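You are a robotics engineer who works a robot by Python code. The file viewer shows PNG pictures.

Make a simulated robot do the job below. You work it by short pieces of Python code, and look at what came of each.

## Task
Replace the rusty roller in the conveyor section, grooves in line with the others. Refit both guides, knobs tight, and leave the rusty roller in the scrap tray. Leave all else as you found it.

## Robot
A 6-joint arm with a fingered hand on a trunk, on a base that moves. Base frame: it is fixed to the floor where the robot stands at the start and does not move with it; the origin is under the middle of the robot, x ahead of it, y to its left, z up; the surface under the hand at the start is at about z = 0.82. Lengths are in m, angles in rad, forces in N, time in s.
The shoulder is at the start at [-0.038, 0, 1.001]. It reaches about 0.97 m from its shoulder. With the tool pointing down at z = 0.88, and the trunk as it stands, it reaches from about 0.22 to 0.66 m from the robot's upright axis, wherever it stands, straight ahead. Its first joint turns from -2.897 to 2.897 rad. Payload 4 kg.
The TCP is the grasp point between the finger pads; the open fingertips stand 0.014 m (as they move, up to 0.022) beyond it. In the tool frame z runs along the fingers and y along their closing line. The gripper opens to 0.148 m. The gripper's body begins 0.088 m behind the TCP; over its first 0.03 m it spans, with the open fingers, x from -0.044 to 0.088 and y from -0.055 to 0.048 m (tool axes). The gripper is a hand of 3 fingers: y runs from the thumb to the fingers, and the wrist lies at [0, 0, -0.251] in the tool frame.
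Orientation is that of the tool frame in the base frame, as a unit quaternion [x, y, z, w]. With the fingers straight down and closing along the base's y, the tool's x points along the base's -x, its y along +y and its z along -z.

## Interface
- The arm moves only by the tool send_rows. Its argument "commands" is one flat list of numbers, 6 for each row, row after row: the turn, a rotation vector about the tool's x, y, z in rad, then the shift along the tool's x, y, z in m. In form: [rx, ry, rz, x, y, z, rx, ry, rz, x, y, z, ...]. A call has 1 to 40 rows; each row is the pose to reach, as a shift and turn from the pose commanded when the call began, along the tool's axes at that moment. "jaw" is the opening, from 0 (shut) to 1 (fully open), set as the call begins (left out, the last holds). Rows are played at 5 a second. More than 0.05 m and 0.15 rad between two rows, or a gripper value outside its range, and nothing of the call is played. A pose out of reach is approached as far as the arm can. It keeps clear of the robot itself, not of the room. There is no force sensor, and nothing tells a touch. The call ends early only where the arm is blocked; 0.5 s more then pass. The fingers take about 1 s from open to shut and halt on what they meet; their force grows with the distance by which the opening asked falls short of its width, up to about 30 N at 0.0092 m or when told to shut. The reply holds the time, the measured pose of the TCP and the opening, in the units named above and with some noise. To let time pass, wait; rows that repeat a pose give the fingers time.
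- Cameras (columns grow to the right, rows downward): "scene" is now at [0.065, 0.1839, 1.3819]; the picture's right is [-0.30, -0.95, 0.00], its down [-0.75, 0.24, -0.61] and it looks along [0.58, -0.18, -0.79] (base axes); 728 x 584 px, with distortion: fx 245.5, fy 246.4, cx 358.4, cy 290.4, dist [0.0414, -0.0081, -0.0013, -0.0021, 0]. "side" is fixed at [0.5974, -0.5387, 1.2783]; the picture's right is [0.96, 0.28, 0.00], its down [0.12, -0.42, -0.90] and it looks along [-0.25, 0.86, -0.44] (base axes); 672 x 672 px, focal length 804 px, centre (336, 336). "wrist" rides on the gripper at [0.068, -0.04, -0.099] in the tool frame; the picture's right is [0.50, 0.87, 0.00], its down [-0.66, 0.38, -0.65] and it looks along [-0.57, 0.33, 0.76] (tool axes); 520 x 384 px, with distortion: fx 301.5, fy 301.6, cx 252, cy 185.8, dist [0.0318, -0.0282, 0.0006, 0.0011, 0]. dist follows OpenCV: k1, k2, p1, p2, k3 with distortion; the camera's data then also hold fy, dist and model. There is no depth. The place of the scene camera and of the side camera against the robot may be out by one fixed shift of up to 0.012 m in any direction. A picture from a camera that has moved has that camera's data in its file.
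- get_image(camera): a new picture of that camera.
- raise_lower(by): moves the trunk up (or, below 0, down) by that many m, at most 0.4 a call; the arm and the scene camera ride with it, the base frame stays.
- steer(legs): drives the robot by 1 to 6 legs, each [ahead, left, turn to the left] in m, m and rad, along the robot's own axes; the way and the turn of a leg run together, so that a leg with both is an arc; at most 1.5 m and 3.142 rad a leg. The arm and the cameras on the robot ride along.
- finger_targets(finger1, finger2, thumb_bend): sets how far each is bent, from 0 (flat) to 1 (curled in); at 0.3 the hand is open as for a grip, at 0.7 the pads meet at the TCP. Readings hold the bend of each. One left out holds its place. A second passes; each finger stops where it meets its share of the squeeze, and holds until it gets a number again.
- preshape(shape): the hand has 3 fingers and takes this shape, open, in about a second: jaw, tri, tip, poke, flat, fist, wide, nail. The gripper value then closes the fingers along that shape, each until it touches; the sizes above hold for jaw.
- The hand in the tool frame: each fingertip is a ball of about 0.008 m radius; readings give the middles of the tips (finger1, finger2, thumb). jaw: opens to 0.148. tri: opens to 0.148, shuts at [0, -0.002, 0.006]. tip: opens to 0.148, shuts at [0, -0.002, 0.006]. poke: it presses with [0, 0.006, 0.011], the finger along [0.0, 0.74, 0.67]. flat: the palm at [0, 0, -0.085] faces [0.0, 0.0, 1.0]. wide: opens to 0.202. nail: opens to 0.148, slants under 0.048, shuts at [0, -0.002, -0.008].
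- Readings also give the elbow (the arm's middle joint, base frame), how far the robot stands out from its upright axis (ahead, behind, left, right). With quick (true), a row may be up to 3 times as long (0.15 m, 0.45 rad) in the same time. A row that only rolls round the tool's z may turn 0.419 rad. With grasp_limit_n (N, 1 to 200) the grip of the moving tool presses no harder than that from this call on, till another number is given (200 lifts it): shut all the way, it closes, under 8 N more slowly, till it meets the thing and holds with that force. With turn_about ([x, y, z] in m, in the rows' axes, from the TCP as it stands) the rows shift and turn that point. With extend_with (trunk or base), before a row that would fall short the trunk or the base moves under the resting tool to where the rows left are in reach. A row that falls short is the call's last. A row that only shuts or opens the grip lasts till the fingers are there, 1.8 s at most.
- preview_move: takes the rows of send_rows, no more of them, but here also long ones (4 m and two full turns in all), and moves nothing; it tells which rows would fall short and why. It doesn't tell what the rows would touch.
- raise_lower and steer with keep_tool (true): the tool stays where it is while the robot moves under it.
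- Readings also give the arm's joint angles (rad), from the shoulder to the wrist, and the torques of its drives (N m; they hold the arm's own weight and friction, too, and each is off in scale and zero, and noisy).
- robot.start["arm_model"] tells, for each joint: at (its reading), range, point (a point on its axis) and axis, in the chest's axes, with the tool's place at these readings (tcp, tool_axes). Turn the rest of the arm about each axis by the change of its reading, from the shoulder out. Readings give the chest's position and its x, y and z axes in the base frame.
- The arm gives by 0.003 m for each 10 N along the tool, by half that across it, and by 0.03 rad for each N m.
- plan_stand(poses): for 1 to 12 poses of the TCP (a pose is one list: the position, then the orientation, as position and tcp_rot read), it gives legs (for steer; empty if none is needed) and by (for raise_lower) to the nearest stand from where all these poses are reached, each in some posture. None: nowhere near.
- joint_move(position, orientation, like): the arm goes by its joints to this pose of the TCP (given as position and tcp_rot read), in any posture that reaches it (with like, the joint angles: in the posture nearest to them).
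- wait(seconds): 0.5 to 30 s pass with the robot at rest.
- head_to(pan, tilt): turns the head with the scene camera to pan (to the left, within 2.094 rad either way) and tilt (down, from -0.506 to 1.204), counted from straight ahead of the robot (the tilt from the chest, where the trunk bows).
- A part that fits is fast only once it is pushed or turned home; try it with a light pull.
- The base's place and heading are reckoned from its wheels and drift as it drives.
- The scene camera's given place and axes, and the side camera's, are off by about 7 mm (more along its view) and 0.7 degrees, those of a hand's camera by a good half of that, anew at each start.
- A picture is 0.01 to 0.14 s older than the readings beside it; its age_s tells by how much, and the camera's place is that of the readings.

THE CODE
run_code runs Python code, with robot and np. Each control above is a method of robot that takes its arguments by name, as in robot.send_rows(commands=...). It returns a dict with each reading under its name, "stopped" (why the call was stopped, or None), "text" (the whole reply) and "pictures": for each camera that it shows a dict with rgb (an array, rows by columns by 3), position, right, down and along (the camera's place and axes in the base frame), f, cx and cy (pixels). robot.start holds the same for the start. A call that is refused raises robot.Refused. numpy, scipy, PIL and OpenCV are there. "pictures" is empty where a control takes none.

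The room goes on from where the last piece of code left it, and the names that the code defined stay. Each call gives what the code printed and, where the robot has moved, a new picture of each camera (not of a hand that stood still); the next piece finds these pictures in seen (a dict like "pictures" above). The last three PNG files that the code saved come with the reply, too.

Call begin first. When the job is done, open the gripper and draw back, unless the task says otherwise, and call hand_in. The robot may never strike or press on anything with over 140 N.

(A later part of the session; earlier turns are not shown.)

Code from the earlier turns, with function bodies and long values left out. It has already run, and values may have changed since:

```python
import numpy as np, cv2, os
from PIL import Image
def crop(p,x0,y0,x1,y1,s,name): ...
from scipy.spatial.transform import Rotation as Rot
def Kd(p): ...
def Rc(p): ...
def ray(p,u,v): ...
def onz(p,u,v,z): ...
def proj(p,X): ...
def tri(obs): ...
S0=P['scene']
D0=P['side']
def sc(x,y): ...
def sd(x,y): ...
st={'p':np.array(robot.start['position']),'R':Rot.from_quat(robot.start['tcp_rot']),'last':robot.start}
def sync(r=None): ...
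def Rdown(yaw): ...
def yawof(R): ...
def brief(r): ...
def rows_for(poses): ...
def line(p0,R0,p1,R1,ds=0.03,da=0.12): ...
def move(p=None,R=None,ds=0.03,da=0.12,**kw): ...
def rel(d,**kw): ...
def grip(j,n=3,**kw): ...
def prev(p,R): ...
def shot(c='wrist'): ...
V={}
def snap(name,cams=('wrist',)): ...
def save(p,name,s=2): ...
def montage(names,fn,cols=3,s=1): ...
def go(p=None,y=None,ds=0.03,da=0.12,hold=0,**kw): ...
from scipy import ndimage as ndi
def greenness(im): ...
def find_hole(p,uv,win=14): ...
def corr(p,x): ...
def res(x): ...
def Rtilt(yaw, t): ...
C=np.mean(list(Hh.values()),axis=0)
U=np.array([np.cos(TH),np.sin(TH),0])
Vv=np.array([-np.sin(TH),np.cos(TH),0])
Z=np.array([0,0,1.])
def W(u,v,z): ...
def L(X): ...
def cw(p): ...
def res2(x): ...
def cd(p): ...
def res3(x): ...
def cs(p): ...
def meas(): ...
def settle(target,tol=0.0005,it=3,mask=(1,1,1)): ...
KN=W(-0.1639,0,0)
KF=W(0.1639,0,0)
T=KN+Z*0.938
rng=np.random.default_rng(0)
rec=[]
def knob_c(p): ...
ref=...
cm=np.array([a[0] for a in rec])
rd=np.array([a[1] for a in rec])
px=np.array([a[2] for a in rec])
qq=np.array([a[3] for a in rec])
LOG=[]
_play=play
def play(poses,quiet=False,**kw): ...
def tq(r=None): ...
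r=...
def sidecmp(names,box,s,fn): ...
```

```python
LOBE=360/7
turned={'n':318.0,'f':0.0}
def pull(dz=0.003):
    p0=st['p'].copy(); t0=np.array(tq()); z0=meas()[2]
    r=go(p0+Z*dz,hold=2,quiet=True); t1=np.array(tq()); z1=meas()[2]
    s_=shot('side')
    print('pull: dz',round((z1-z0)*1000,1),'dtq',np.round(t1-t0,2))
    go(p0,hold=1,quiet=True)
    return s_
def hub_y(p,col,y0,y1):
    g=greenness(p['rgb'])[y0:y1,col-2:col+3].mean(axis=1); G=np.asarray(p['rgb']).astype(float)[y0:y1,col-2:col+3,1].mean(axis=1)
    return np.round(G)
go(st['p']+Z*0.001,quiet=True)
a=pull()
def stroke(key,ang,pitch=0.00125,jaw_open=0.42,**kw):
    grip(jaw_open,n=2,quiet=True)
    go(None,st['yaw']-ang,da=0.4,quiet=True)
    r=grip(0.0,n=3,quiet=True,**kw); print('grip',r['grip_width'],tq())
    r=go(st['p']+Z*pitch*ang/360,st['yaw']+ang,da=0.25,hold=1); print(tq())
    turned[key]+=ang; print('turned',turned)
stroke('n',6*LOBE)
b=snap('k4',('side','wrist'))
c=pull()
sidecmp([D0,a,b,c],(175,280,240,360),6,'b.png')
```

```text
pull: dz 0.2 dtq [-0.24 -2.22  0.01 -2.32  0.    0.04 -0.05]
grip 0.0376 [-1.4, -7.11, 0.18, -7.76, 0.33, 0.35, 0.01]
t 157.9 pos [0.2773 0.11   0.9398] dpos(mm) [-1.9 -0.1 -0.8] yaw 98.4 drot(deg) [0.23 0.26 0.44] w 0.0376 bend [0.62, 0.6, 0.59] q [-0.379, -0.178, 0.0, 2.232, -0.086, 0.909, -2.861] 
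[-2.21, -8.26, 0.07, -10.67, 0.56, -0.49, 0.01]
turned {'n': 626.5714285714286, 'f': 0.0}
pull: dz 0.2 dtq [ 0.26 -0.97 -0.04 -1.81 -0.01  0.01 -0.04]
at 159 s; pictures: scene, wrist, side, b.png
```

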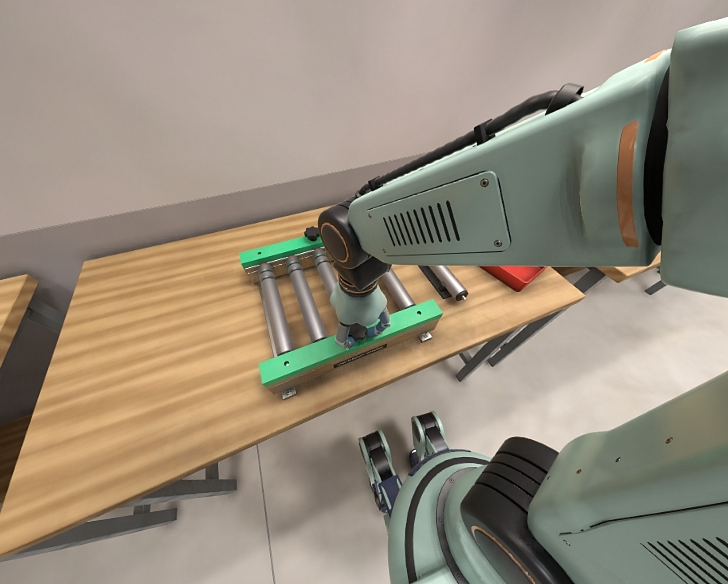

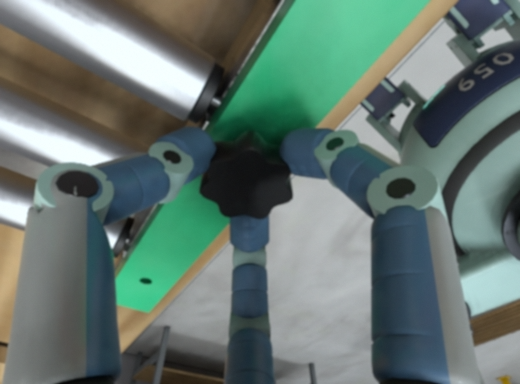

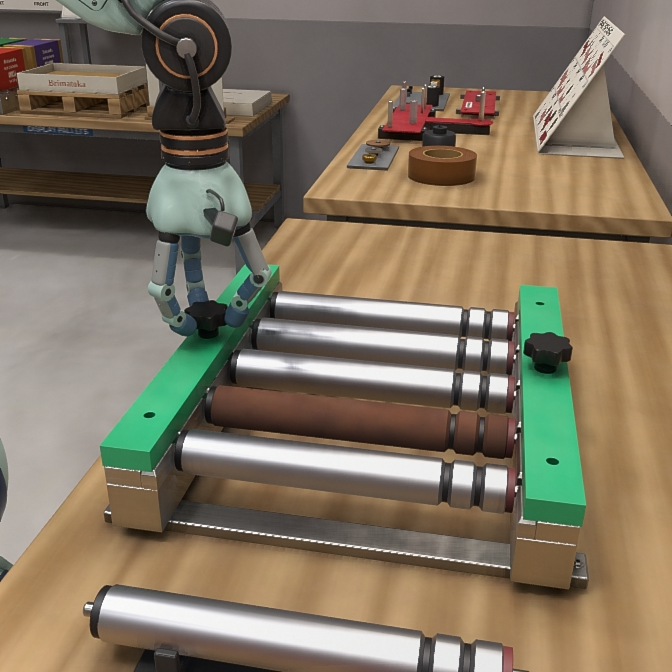

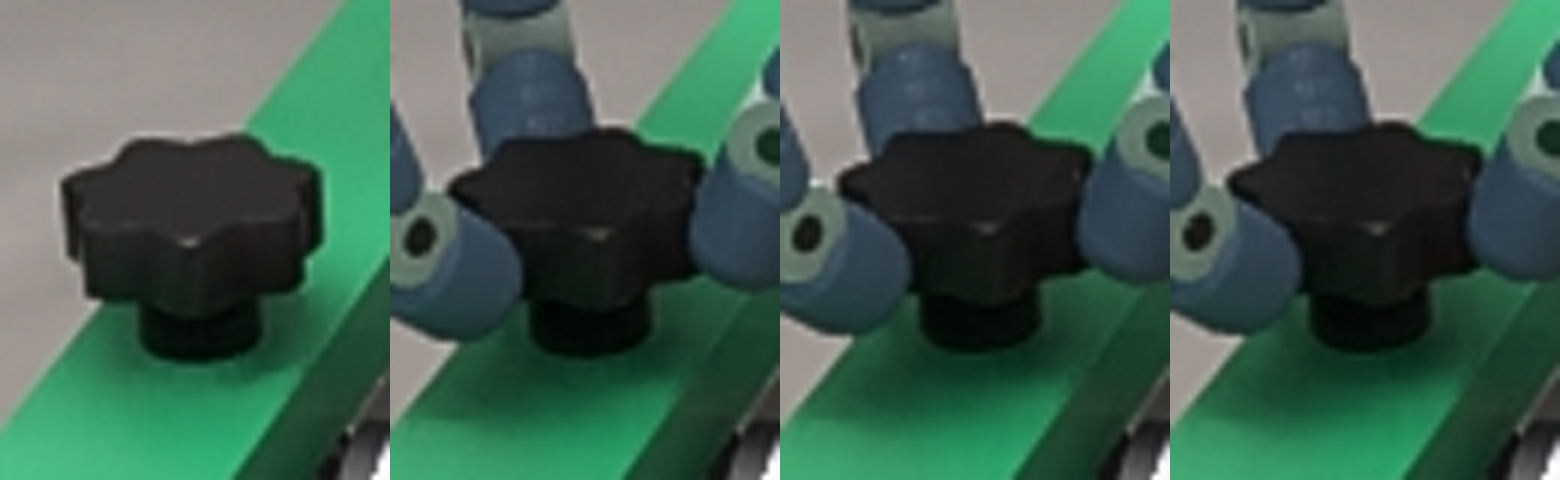

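```python
def pull(dz=0.003):
    p0=st['p'].copy(); t0=np.array(tq()); z0=meas()[2]
    r=go(p0+Z*dz,hold=2,quiet=True); t1=np.array(tq()); z1=meas()[2]
    s_=shot('side'); s_['dz']=(z1-z0)*1000
    print('pull: dz',round((z1-z0)*1000,1),'dtq',np.round(t1-t0,2))
    go(p0,hold=1,quiet=True)
    return s_
ims=[]
for i in range(3):
    stroke('n',6*LOBE)
    c=pull(0.004); ims.append(c)
    if c['dz']>1.8: break
sidecmp([D0]+ims,(175,280,240,360),6,'b.png')
```

```text
grip 0.0383 [-1.71, -8.53, 0.1, -8.7, 0.3, 0.45, -0.01]
t 172.0 pos [0.2789 0.109  0.941 ] dpos(mm) [-0.3 -1.1 -0.6] yaw 98.0 drot(deg) [-0.09  0.08  0.03] w 0.038 bend [0.62, 0.6, 0.59] q [-0.384, -0.18, 0.0, 2.231, -0.093, 0.913, -2.848] 
[-0.83, -7.68, -0.01, -9.32, -0.13, -0.26, 0.01]
turned {'n': 935.1428571428571, 'f': 0.0}
pull: dz 1.0 dtq [-0.36 -2.91  0.05 -4.03  0.2   0.09 -0.05]
grip 0.0371 [-1.14, -8.52, 0.07, -10.19, -0.02, 0.03, -0.03]
t 185.4 pos [0.278  0.11   0.9427] dpos(mm) [-1.2 -0.1 -0. ] yaw 97.9 drot(deg) [ 0.15  0.17 -0.13] w 0.0364 bend [0.62, 0.6, 0.6] q [-0.382, -0.185, 0.0, 2.232, -0.089, 0.913, -2.85] 
[-0.86, -8.41, 0.08, -10.17, -0.08, -0.37, 0.02]
turned {'n': 1243.7142857142858, 'f': 0.0}
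pull: dz 0.3 dtq [-0.14 -2.29 -0.09 -3.64  0.05 -0.01 -0.03]
grip 0.0384 [-0.69, -6.87, 0.0, -8.57, -0.07, 0.19, 0.0]
t 199.3 pos [0.2777 0.1106 0.9442] dpos(mm) [-1.5  0.5  0.4] yaw 98.1 drot(deg) [-0.25  0.06  0.11] w 0.039 bend [0.62, 0.6, 0.59] q [-0.389, -0.183, 0.0, 2.225, -0.098, 0.922, -2.841] 
[-0.52, -7.07, 0.05, -7.85, 0.04, -0.09, 0.04]
turned {'n': 1552.2857142857142, 'f': 0.0}
pull: dz 4.1 dtq [-0.04  0.76  0.09 -0.39 -0.1   0.06 -0.03]
at 201 s; pictures: scene, wrist, side, b.png
```

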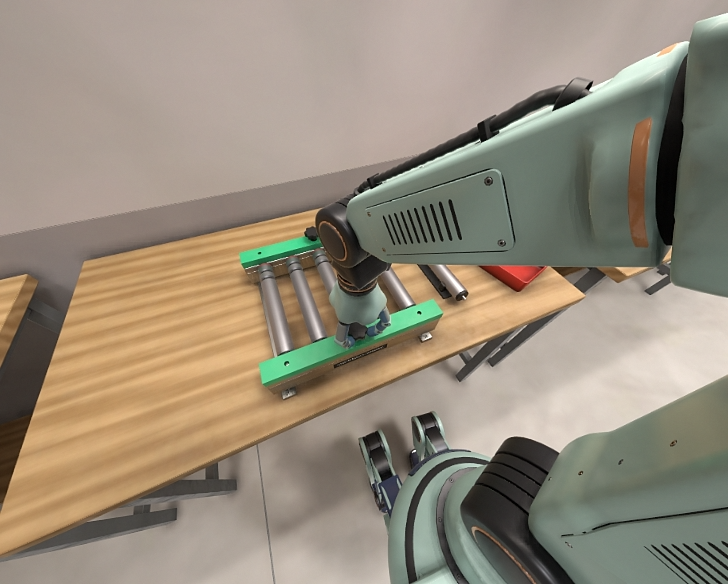

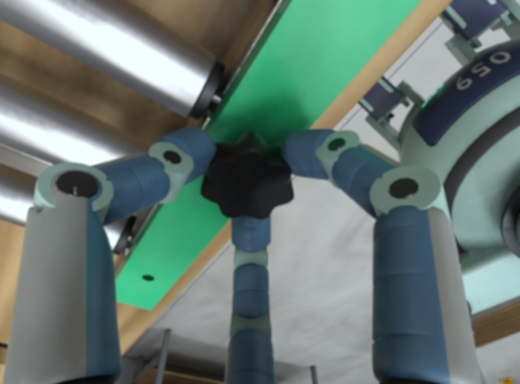

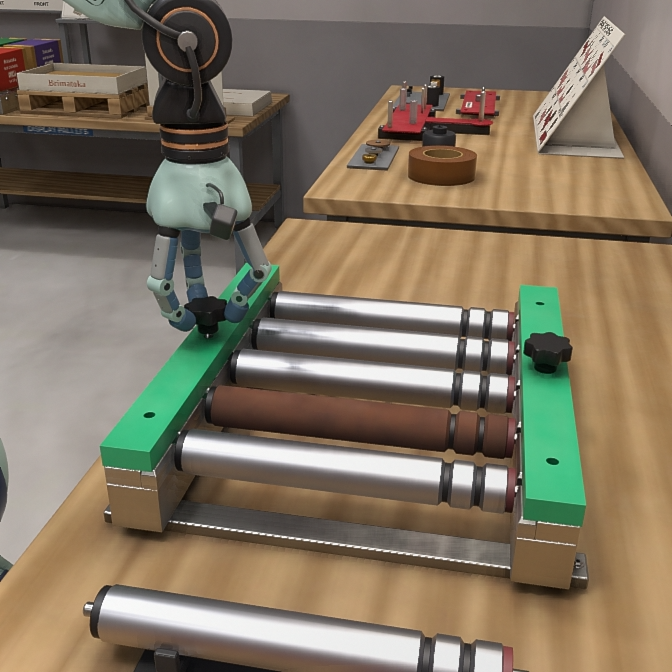

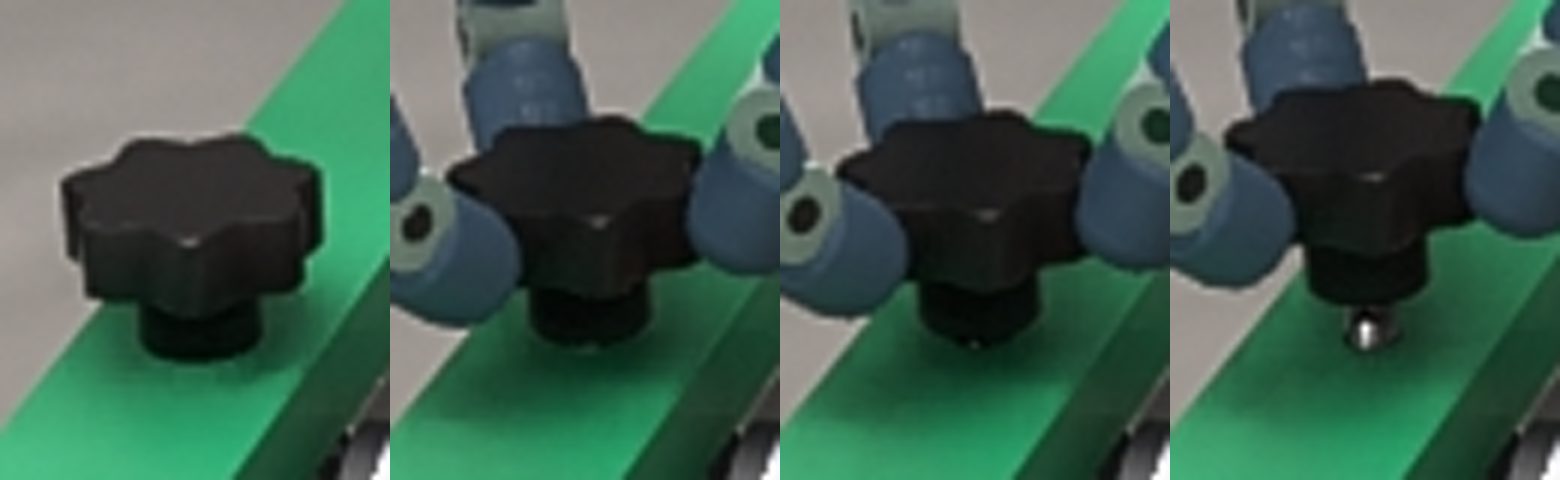

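```python
KN_cmd=st['p'].copy(); print(KN_cmd, st['yaw'])
ims=[]
for dz in [0.008,0.008,0.015]:
    go(st['p']+Z*dz,ds=0.004,hold=1); print(tq()); ims.append(shot('side'))
sidecmp(ims,(170,250,250,360),6,'b.png')
```

```text
[0.2792 0.1101 0.9438] 98.0
t 201.4 pos [0.2776 0.1104 0.9527] dpos(mm) [-1.6  0.3  0.9] yaw 98.0 drot(deg) [-0.25  0.06  0.03] w 0.038 bend [0.62, 0.6, 0.59] q [-0.391, -0.197, 0.0, 2.211, -0.096, 0.948, -2.841] 
[-0.61, -6.59, 0.07, -8.32, -0.05, -0.03, 0.0]
t 202.1 pos [0.2776 0.1093 0.96  ] dpos(mm) [-1.6 -0.8  0.2] yaw 98.0 drot(deg) [-0.24 -0.1   0.03] w 0.038 bend [0.62, 0.6, 0.59] q [-0.393, -0.208, 0.0, 2.199, -0.094, 0.972, -2.841] 
[-0.8, -6.17, 0.0, -8.24, -0.05, -0.02, 0.0]
t 203.2 pos [0.2788 0.1109 0.9735] dpos(mm) [-0.4  0.8 -1.3] yaw 98.0 drot(deg) [-0.25  0.06  0.03] w 0.038 bend [0.62, 0.6, 0.59] q [-0.396, -0.227, 0.0, 2.173, -0.093, 1.018, -2.843] 
[-0.67, -6.07, 0.05, -8.5, -0.06, -0.04, 0.0]
at 203 s; pictures: scene, wrist, side, b.png
```

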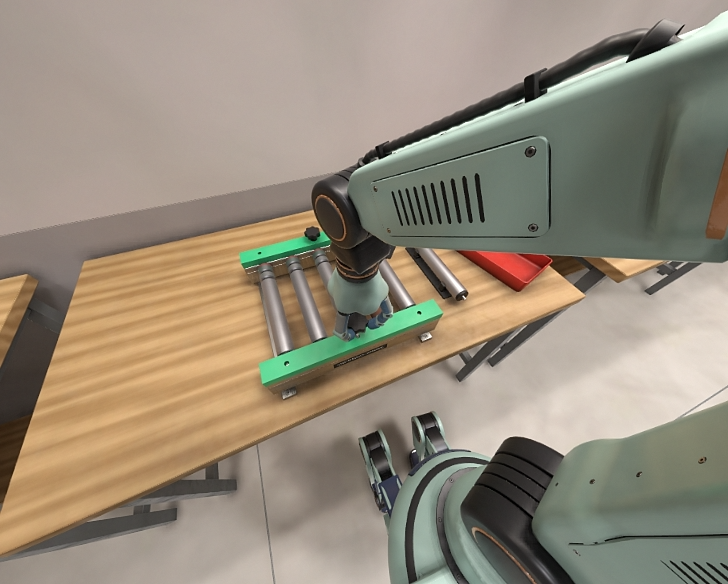

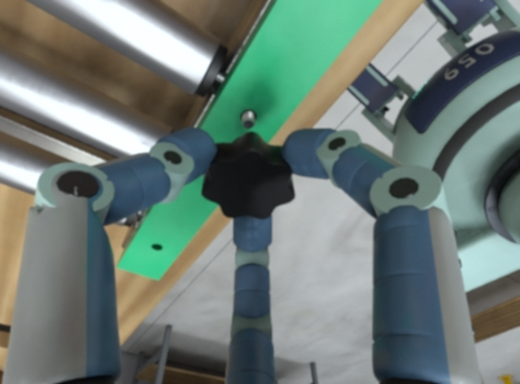

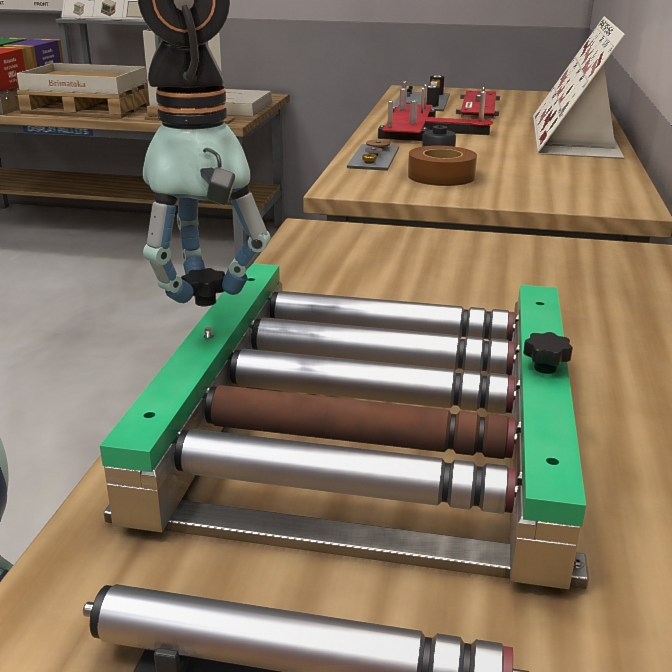

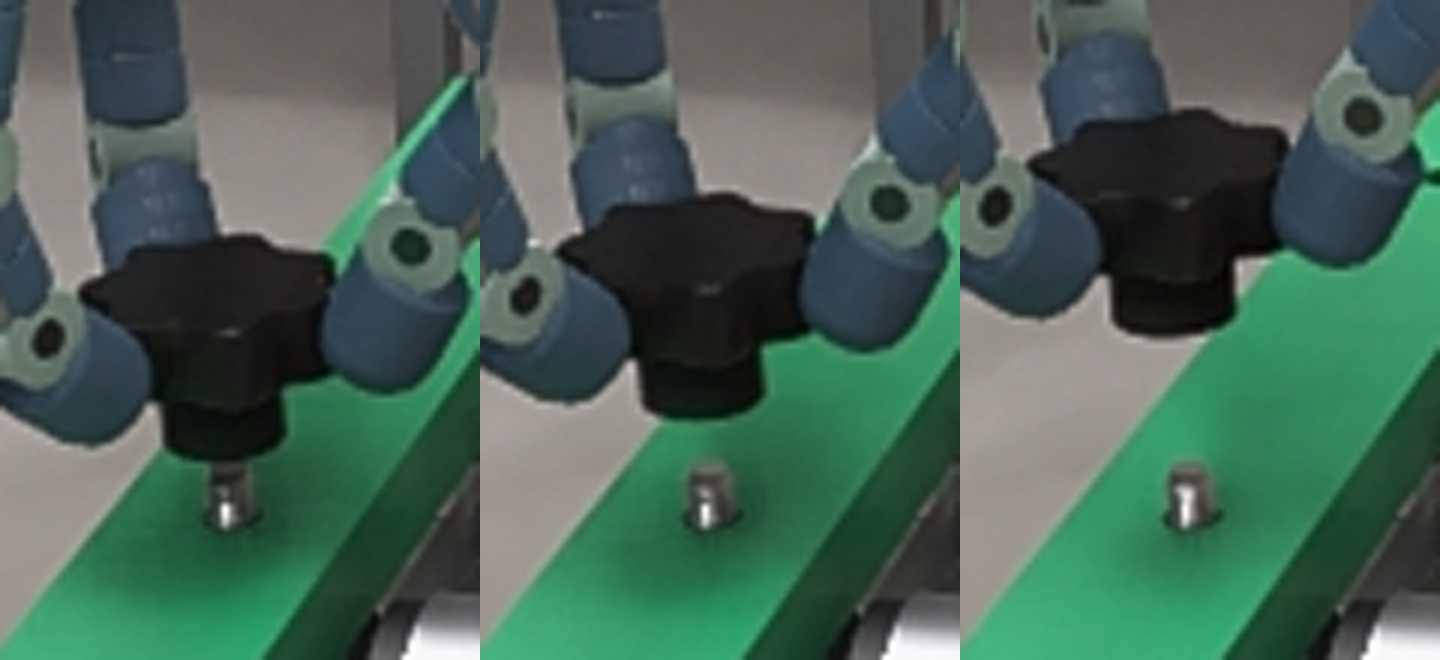

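```python
def ortho(p,z,u0,u1,v0,v1,res_=0.001):
    us=np.arange(u1,u0,-res_);vs=np.arange(v1,v0,-res_)
    UU,VV=np.meshgrid(us,vs,indexing='ij')
    X=np.array([C[0],C[1],z])+UU[...,None]*U+VV[...,None]*Vv
    Xf=X.reshape(-1,3)
    uv=proj(p,Xf).reshape(X.shape[0],X.shape[1],2).astype(np.float32)
    Xc=(Xf-p['position'])@Rc(p)
    bad=((Xc[:,2]<0.01)|(np.hypot(Xc[:,0],Xc[:,1])>2.2*Xc[:,2] if p['f']<260 else np.hypot(Xc[:,0],Xc[:,1])>1.2*Xc[:,2])).reshape(X.shape[:2])
    uv[bad]=-10
    return cv2.remap(np.asarray(p['rgb']).astype(np.uint8),uv[...,0],uv[...,1],cv2.INTER_CUBIC)
def gridon(im,u0,u1,v0,v1,res_,step=0.05):
    im=im.copy()
    for u in np.arange(np.ceil(u0/step)*step,u1,step):
        y=int(round((u1-u)/res_));cv2.line(im,(0,y),(12,y),(0,0,255),1);cv2.putText(im,'%.3f'%u,(14,y+4),0,0.4,(0,0,255),1)
    for v in np.arange(np.ceil(v0/step)*step,v1,step):
        x=int(round((v1-v)/res_));cv2.line(im,(x,0),(x,12),(0,0,255),1);cv2.putText(im,'%.3f'%v,(x-18,24),0,0.4,(0,0,255),1)
    return im
# table height from wood grain between two views
def ncc(a,b):
    a=a.astype(float).mean(2);b=b.astype(float).mean(2)
    a=a-ndi.gaussian_filter(a,8);b=b-ndi.gaussian_filter(b,8); return (a*b).sum()/np.sqrt((a*a).sum()*(b*b).sum())
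for z in np.arange(0.808,0.834,0.002):
    box=(-0.12,0.02,0.2,0.26)
    print(round(z,3),round(ncc(ortho(cw(V['t0_wr']),z,*box),ortho(cw(V['c0_wr']),z,*box)),3),round(ncc(ortho(cw(V['t4_wr']),z,-0.1,0.0,0.2,0.26),ortho(cw(V['c0_wr']),z,-0.1,0.0,0.2,0.26)),3))
box=(-0.35,0.45,-0.7,0.7)
Image.fromarray(gridon(ortho(cs(S0),0.82,*box),*box,0.001,0.1)).save('a.png')
for u,v,z in [(-0.17,0.45,0.846),(-0.09,0.45,0.846),(-0.02,0.36,0.83),(-0.02,0.36,0.98),(-0.09,0.45,0.97)]:
    print(u,v,z,prev(W(u,v,z),st['R']).split('\n')[0])
```

```text
0.808 0.286 0.465
0.81 0.381 0.482
0.812 0.493 0.498
0.814 0.597 0.53
0.816 0.686 0.58
0.818 0.757 0.651
0.82 0.806 0.739
0.822 0.832 0.82
0.824 0.83 0.872
0.826 0.796 0.883
0.828 0.734 0.86
0.83 0.646 0.81
0.832 0.542 0.723
-0.17 0.45 0.846 every row is in reach
-0.09 0.45 0.846 every row is in reach
-0.02 0.36 0.83 every row is in reach
-0.02 0.36 0.98 every row is in reach
-0.09 0.45 0.97 every row is in reach
at 203 s; pictures: scene, wrist, side, a.png
```

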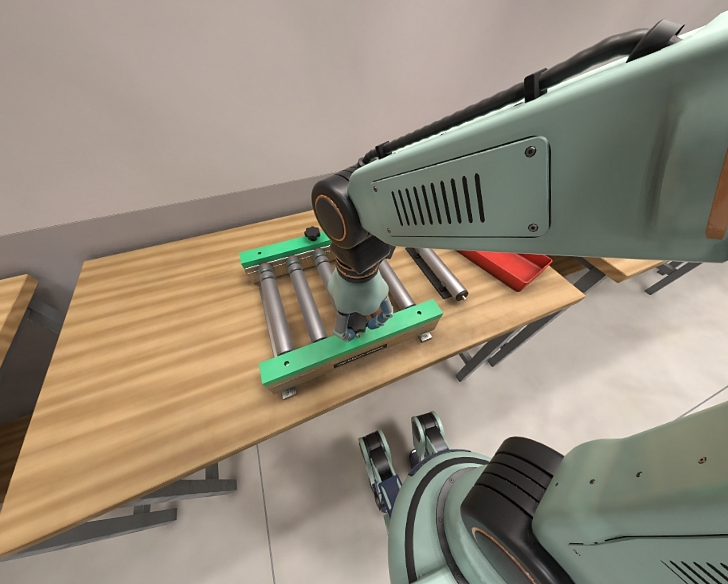

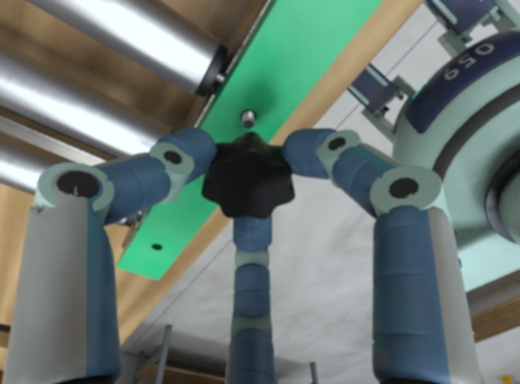

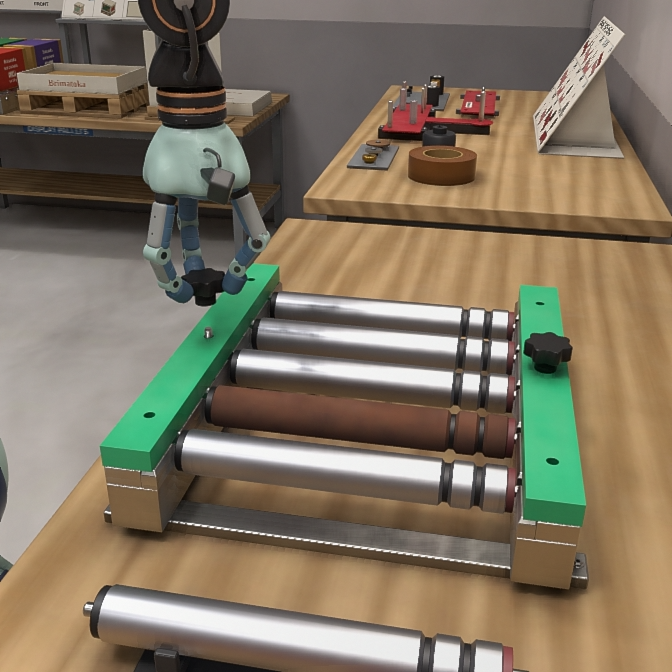

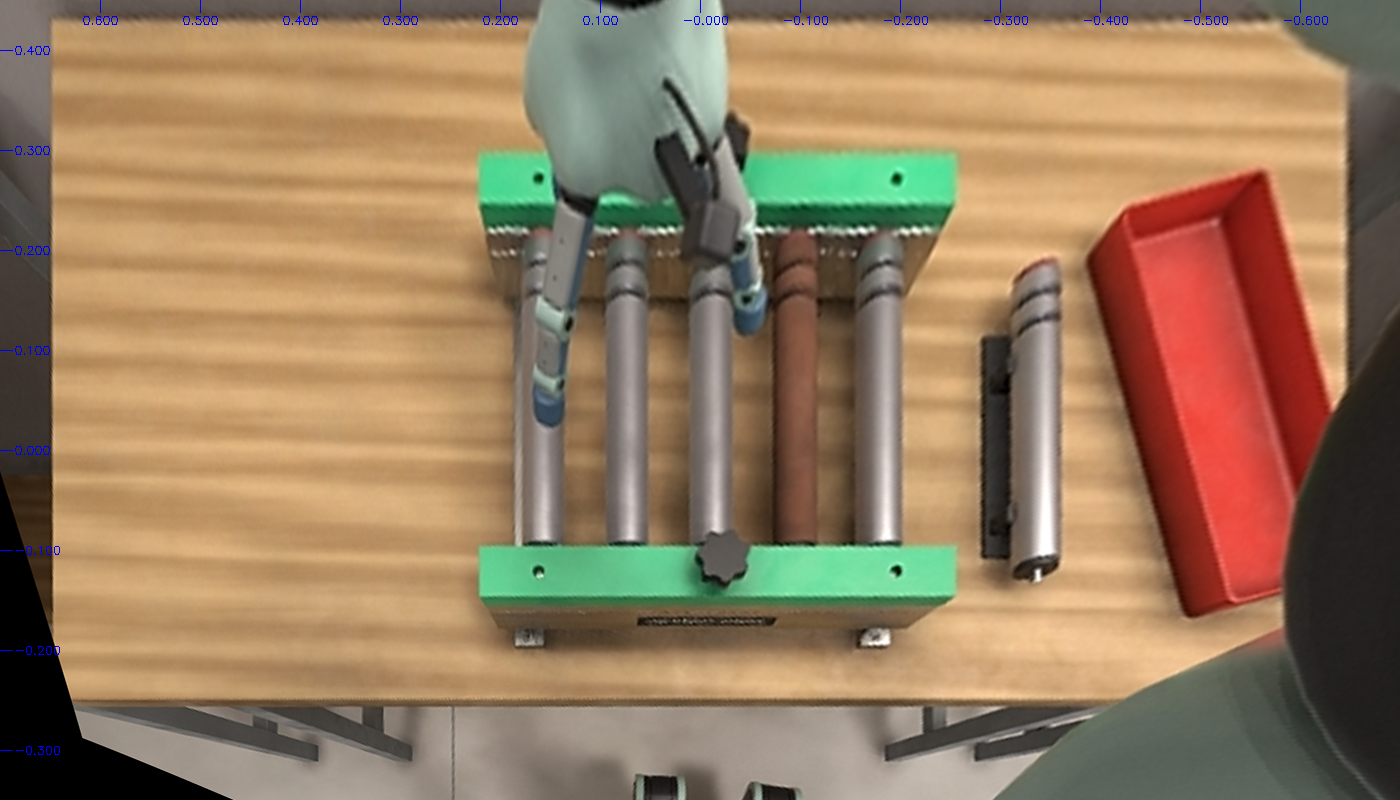

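```python
ZT=0.824
PK1=W(-0.17,0.44,0);PK2=W(-0.08,0.44,0)
go(PK1+Z*0.975,ds=0.03,quiet=True)
go(PK1+Z*0.86,ds=0.02,hold=1); print(tq())
for z in np.arange(0.857,0.8485,-0.001):
    r=go(PK1+Z*z,quiet=True,hold=1); print(round(z,4),np.round((meas()-st['p'])*1000,1),tq())
```

```text
t 208.4 pos [0.2329 0.5493 0.8602] dpos(mm) [-0.4  1.2  0.2] yaw 97.9 drot(deg) [ 0.09 -0.08 -0.13] w 0.0377 bend [0.61, 0.6, 0.6] q [-1.154, 0.691, 0.0, 1.29, -0.204, 1.086, -2.04] 
[-3.98, -17.41, 0.05, -8.28, -0.17, -0.14, 0.04]
0.857 [-0.   1.5 -0.3] [-4.11, -17.32, 0.06, -8.3, -0.1, -0.12, 0.02]
0.856 [-0.2 -0.1 -0.9] [-3.96, -16.97, 0.02, -8.19, -0.1, -0.12, 0.02]
0.855 [-0.2 -0.2  0.1] [-4.11, -17.05, 0.02, -8.46, -0.09, -0.07, 0.0]
0.854 [-1.4  0.4  0.4] [-4.09, -17.01, 0.02, -8.31, -0.06, -0.07, 0.01]
0.853 [-1.2  0.1  1.3] [-4.06, -16.99, 0.13, -8.35, -0.08, -0.06, 0.02]
0.852 [-1.3 -1.7  1.3] [-4.19, -17.01, -0.01, -8.41, -0.08, -0.05, 0.01]
0.851 [-1.1 -0.   0.3] [-4.13, -17.04, -0.03, -8.34, -0.07, -0.07, 0.01]
0.85 [0.2 1.  0.3] [-4.16, -17.04, 0.01, -8.29, -0.06, -0.06, 0.0]
0.849 [0.5 0.7 0.6] [-4.03, -16.97, 0.16, -8.21, -0.09, -0.1, 0.03]
at 213 s; pictures: scene, wrist, side
```

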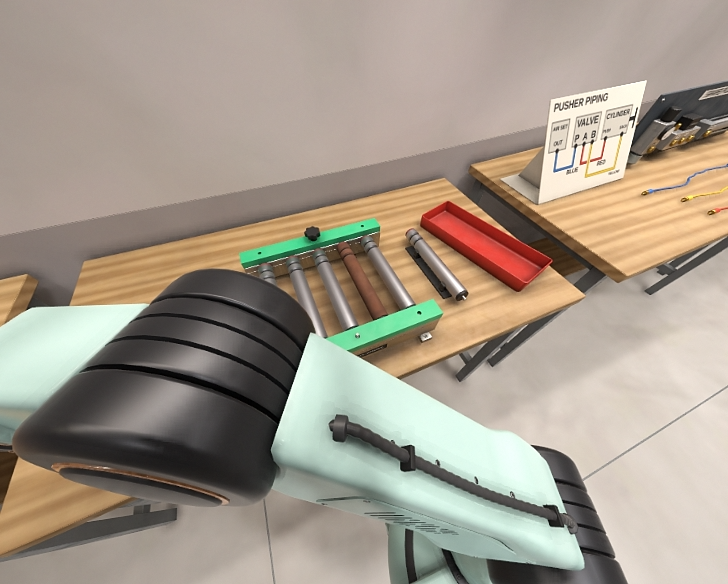

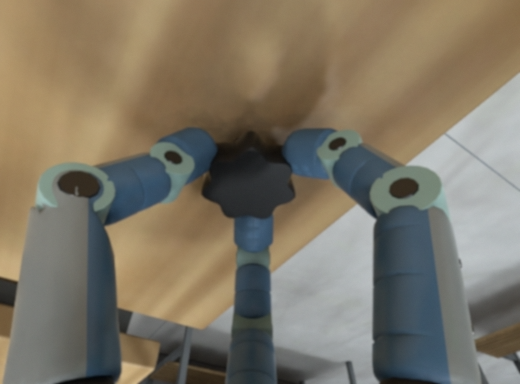

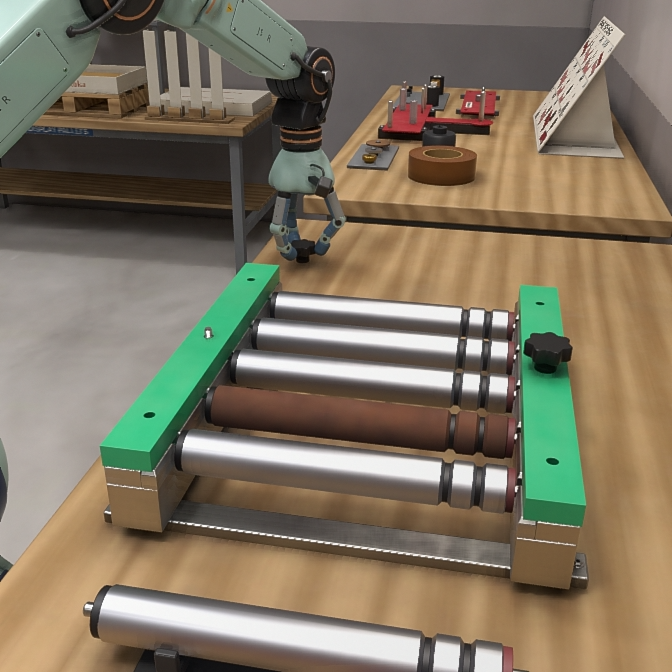

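```python
def touch_down(zmin,step=0.001,thr=0.9,verbose=True):
    base=np.mean([robot.wait(seconds=0.5)['joint torques'] for _ in range(2)],axis=0)
    while st['p'][2]-step>=zmin-1e-9:
        r=go(st['p']-Z*step,quiet=True,hold=1); dt=np.array(tq())-base
        if verbose: print(round(st['p'][2],4),np.round((meas()-st['p'])*1000,1),np.round(dt,2))
        if dt[1]+dt[3]>thr: return True
    return False
print(touch_down(0.842,thr=1.2))
```

```text
0.848 [-1.1  0.2 -0.3] [ 0.17  0.08 -0.02  0.29 -0.05 -0.05  0.01]
0.847 [-1.5  0.5  0.5] [ 0.18  0.12 -0.01  0.2  -0.05 -0.05  0.  ]
0.846 [-1.1  0.8  1.1] [-0.21 -0.4   0.11 -0.31  0.03  0.1  -0.01]
0.845 [-1.   0.8  1.9] [ 0.09  0.84  0.04  0.86  0.03  0.01 -0.02]
True
at 217 s; pictures: scene, wrist, side
```

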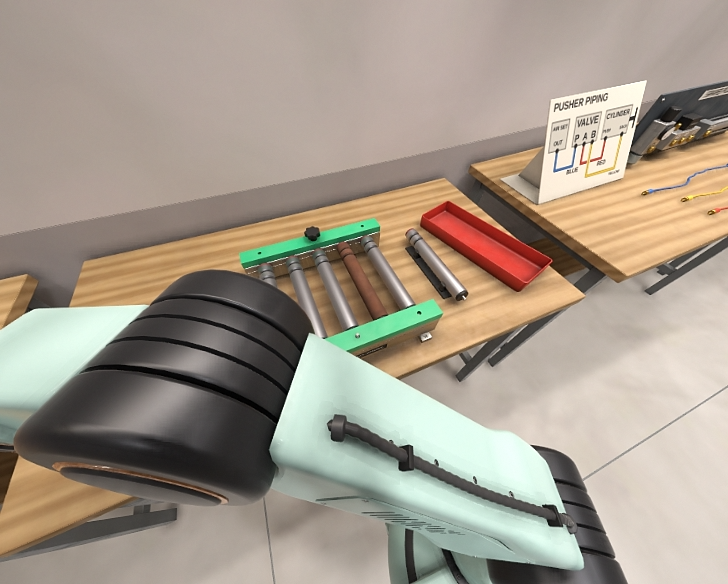

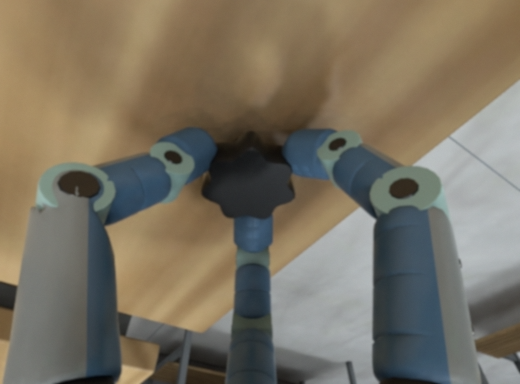

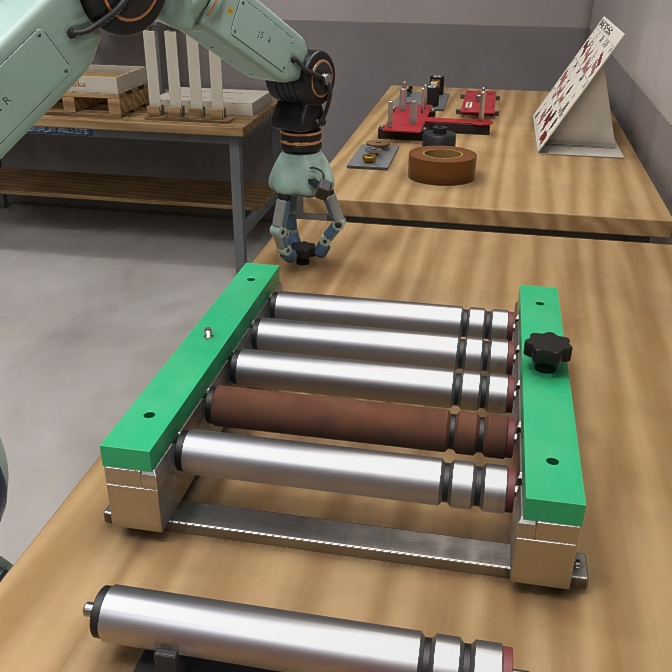

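```python
ZT=0.821
go(PK1+Z*0.846,quiet=True)
grip(0.29,n=2,quiet=True); grip(0.45,n=2,quiet=True)
PK1_yaw=st['yaw']
p=snap('pk1a')
go(PK1+Z*0.90,ds=0.02,quiet=True); snap('pk1b')
go(PK1+Z*0.99,quiet=True)
go(KF+Z*0.99,-215,da=0.25,quiet=True)
go(KF+Z*0.9385,ds=0.015,hold=2)
p=snap('kf0',('wrist','side'))
montage(['pk1a_wr','pk1b_wr','kf0_wr'],'a.png')
print(st['last']['text'])
```

```text
Traceback (most recent call last):
  File "code25", line 9, in <module>
    go(KF+Z*0.99,-215,da=0.25,quiet=True)
    ~~^^^^^^^^^^^^^^^^^^^^^^^^^^^^^^^^^^^
  File "code7", line 7, in go
    try: r=play(poses,**kw)
           ~~~~^^^^^^^^^^^^
  File "code17", line 5, in play
    r=_play(poses,quiet=quiet,**kw)
  File "code3", line 24, in play
    r=robot.send_rows(commands=rows_for(ch),**kw); kw.pop('jaw',None)
Refused: row 1 steps farther than a row can; nothing moved
at 221 s; pictures: scene, wrist, side
```

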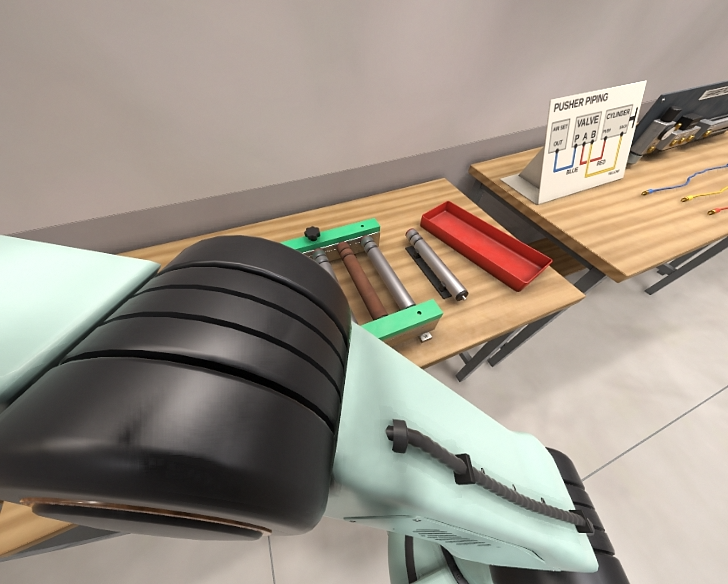

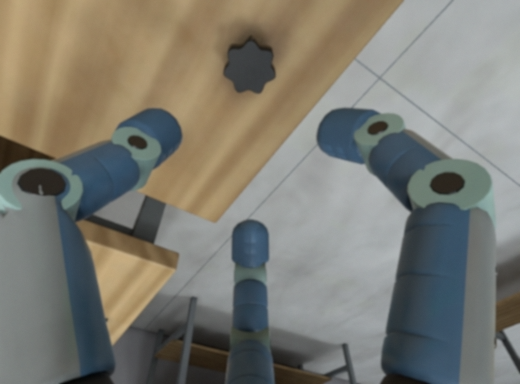

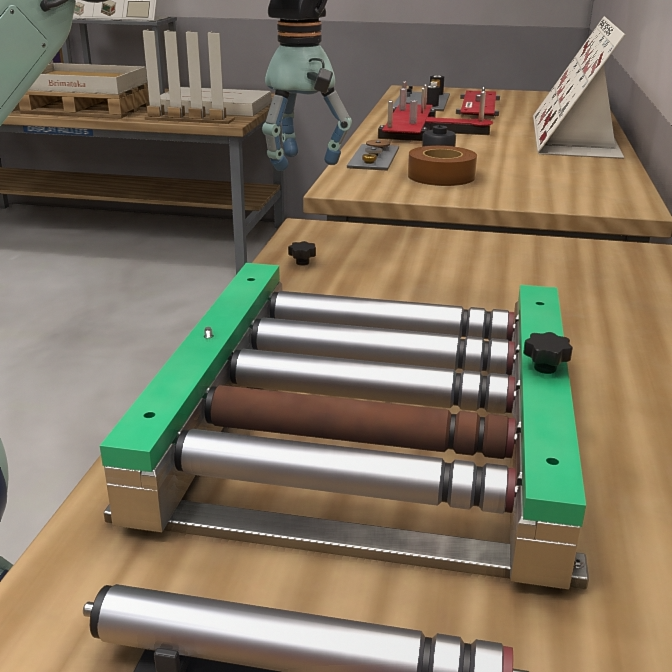

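```python
go(KF+Z*0.99,-225,da=0.14,quiet=True)
go(KF+Z*0.9385,ds=0.015,hold=2)
p=snap('kf0',('wrist','side'))
montage(['pk1a_wr','pk1b_wr','kf0_wr'],'a.png')
print(st['last']['text'])
```

```text
t 231.2 pos [0.6037 0.1384 0.9374] dpos(mm) [-1.5 -1.3 -1.1] yaw 135.3 drot(deg) [-0.02  0.26  0.33] w 0.0661 bend [0.52, 0.52, 0.52] q [-0.23, 0.681, 0.0, 0.873, -0.044, 1.4, 2.587] 
time: 231.2
position: [0.6037, 0.1384, 0.9374]
tcp_rot: [0.925, -0.38, -0.002, 0.001]
grip_width: 0.0661
shape: jaw
bend: [0.52, 0.52, 0.52]
fingertips: [[0.0346, 0.0213, 0.0062], [-0.0363, 0.0212, 0.0064], [-0.0005, -0.0405, 0.0066]]
joint angles: [-0.23, 0.681, 0.0, 0.873, -0.044, 1.4, 2.587]
joint torques: [-1.33, -18.75, 0.03, -8.75, -0.04, -0.19, -0.01]
elbow: [0.266, 0.0602, 1.2132]
joints allow a turn about the tool's z of: [0.349, -5.585]
trunk travel left (down, up): [-0.15, 0.167]
robot x, y, heading: [0.0018, -0.0016, -0.002]
stands out: [0.711, 0.316, 0.352, 0.26]
chest position: [-0.0684, -0.0001, 1.0066]
chest axes: [[0.9806, 0.0, -0.196], [0.0, 1.0, 0.0], [0.196, 0.0, 0.9806]]
head pan, tilt: [-0.305, 0.913]
at 231 s; pictures: scene, wrist, side, a.png
```

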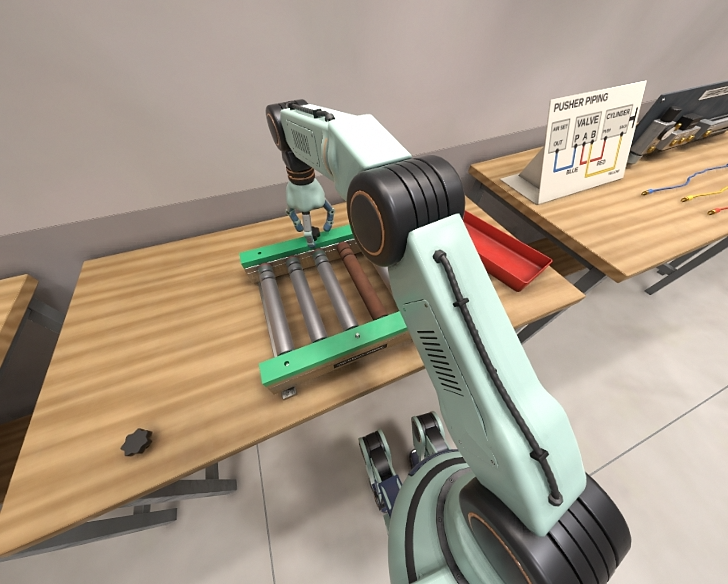

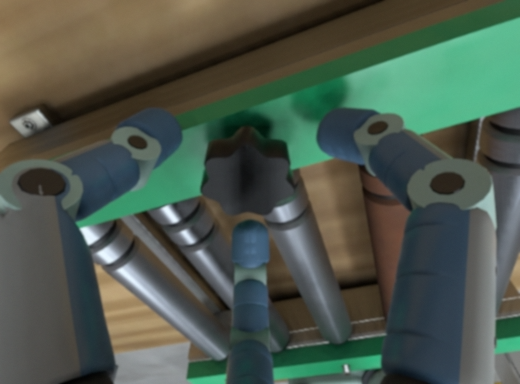

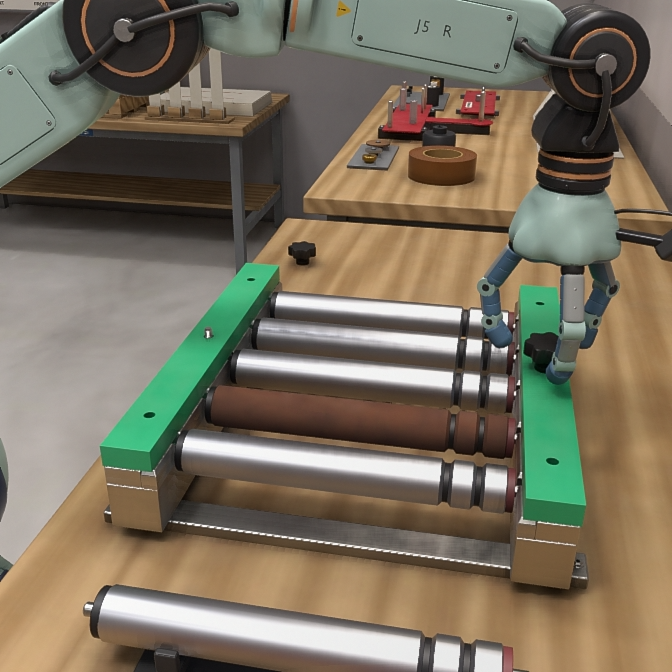

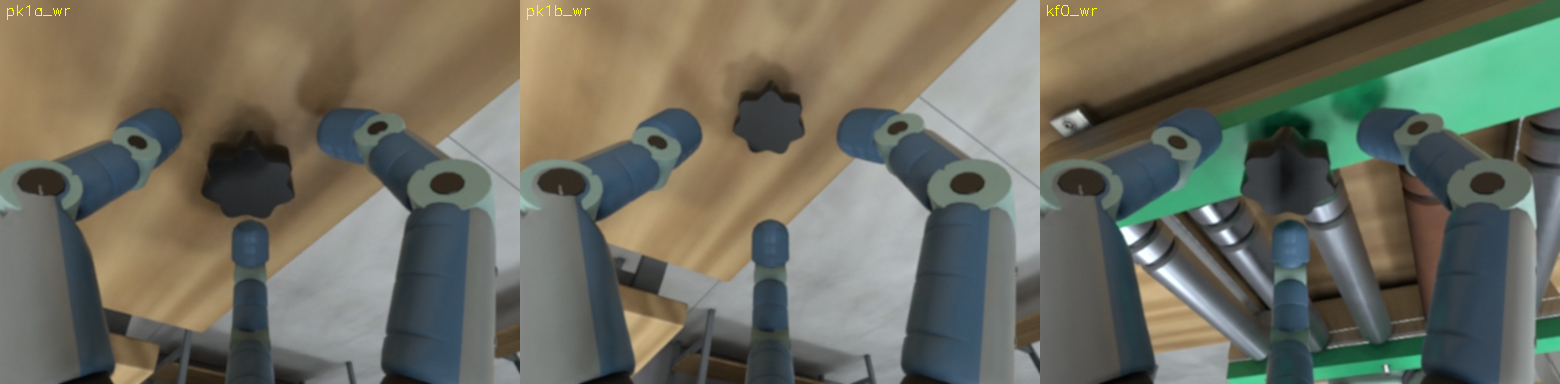

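```python
KFc=KF+np.array([0.0018,0.0008,0])
go(KFc+Z*0.9385,-227,hold=2)
p=snap('kf1')
r=grip(0.0,n=4); print(r['fingertips'],tq())
snap('kf2')
for k in range(3):
    r=go(None,st['yaw']+4,quiet=True); print(tq(),np.round(np.degrees(LOG[-1][2]),2))
turned['f']=12; KF_y0=-227
r=go(st['p']+Z*0.001,st['yaw']+6*LOBE-12,da=0.25,hold=1); print(tq()); turned['f']=6*LOBE
snap('kf3',('wrist','side'))
montage(['pk1a_wr','kf1_wr','kf2_wr','kf3_wr'],'a.png',cols=2,s=1.3)
```

```text
t 231.9 pos [0.6053 0.1418 0.9365] dpos(mm) [-1.7  1.3 -2. ] yaw 133.0 drot(deg) [ 0.03  0.36 -0.03] w 0.0661 bend [0.52, 0.52, 0.52] q [-0.232, 0.688, 0.0, 0.86, -0.044, 1.405, 2.625] 
t 233.9 pos [0.607  0.1414 0.9374] dpos(mm) [-0.   0.9 -1.1] yaw 133.0 drot(deg) [ 0.14  0.32 -0.03] w 0.0357 bend [0.61, 0.6, 0.61] q [-0.232, 0.689, 0.0, 0.859, -0.044, 1.405, 2.625] 
[[0.0221, 0.0127, 0.0046], [-0.0227, 0.0143, 0.0051], [-0.0003, -0.023, 0.0049]] [-0.57, -18.79, -0.03, -9.0, -0.34, 0.76, 0.0]
[0.24, -19.27, 0.07, -9.67, -0.58, 0.38, -0.04] [ 0.13  0.32 -0.18]
[-0.5, -20.5, 0.16, -9.77, -0.37, 0.95, -0.04] [0.15 0.07 0.1 ]
[-0.6, -20.68, 0.02, -9.34, -0.37, 0.89, 0.02] [ 0.18  0.18 -0.28]
t 240.6 pos [0.6053 0.14   0.9391] dpos(mm) [-1.7 -0.5 -0.4] yaw 81.7 drot(deg) [-0.14  0.34  0.15] w 0.0356 bend [0.61, 0.6, 0.61] q [-0.23, 0.689, 0.0, 0.855, -0.047, 1.41, -2.763] 
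[-2.9, -21.11, 0.14, -12.06, 0.56, -0.64, 0.03]
at 241 s; pictures: scene, wrist, side, a.png
```

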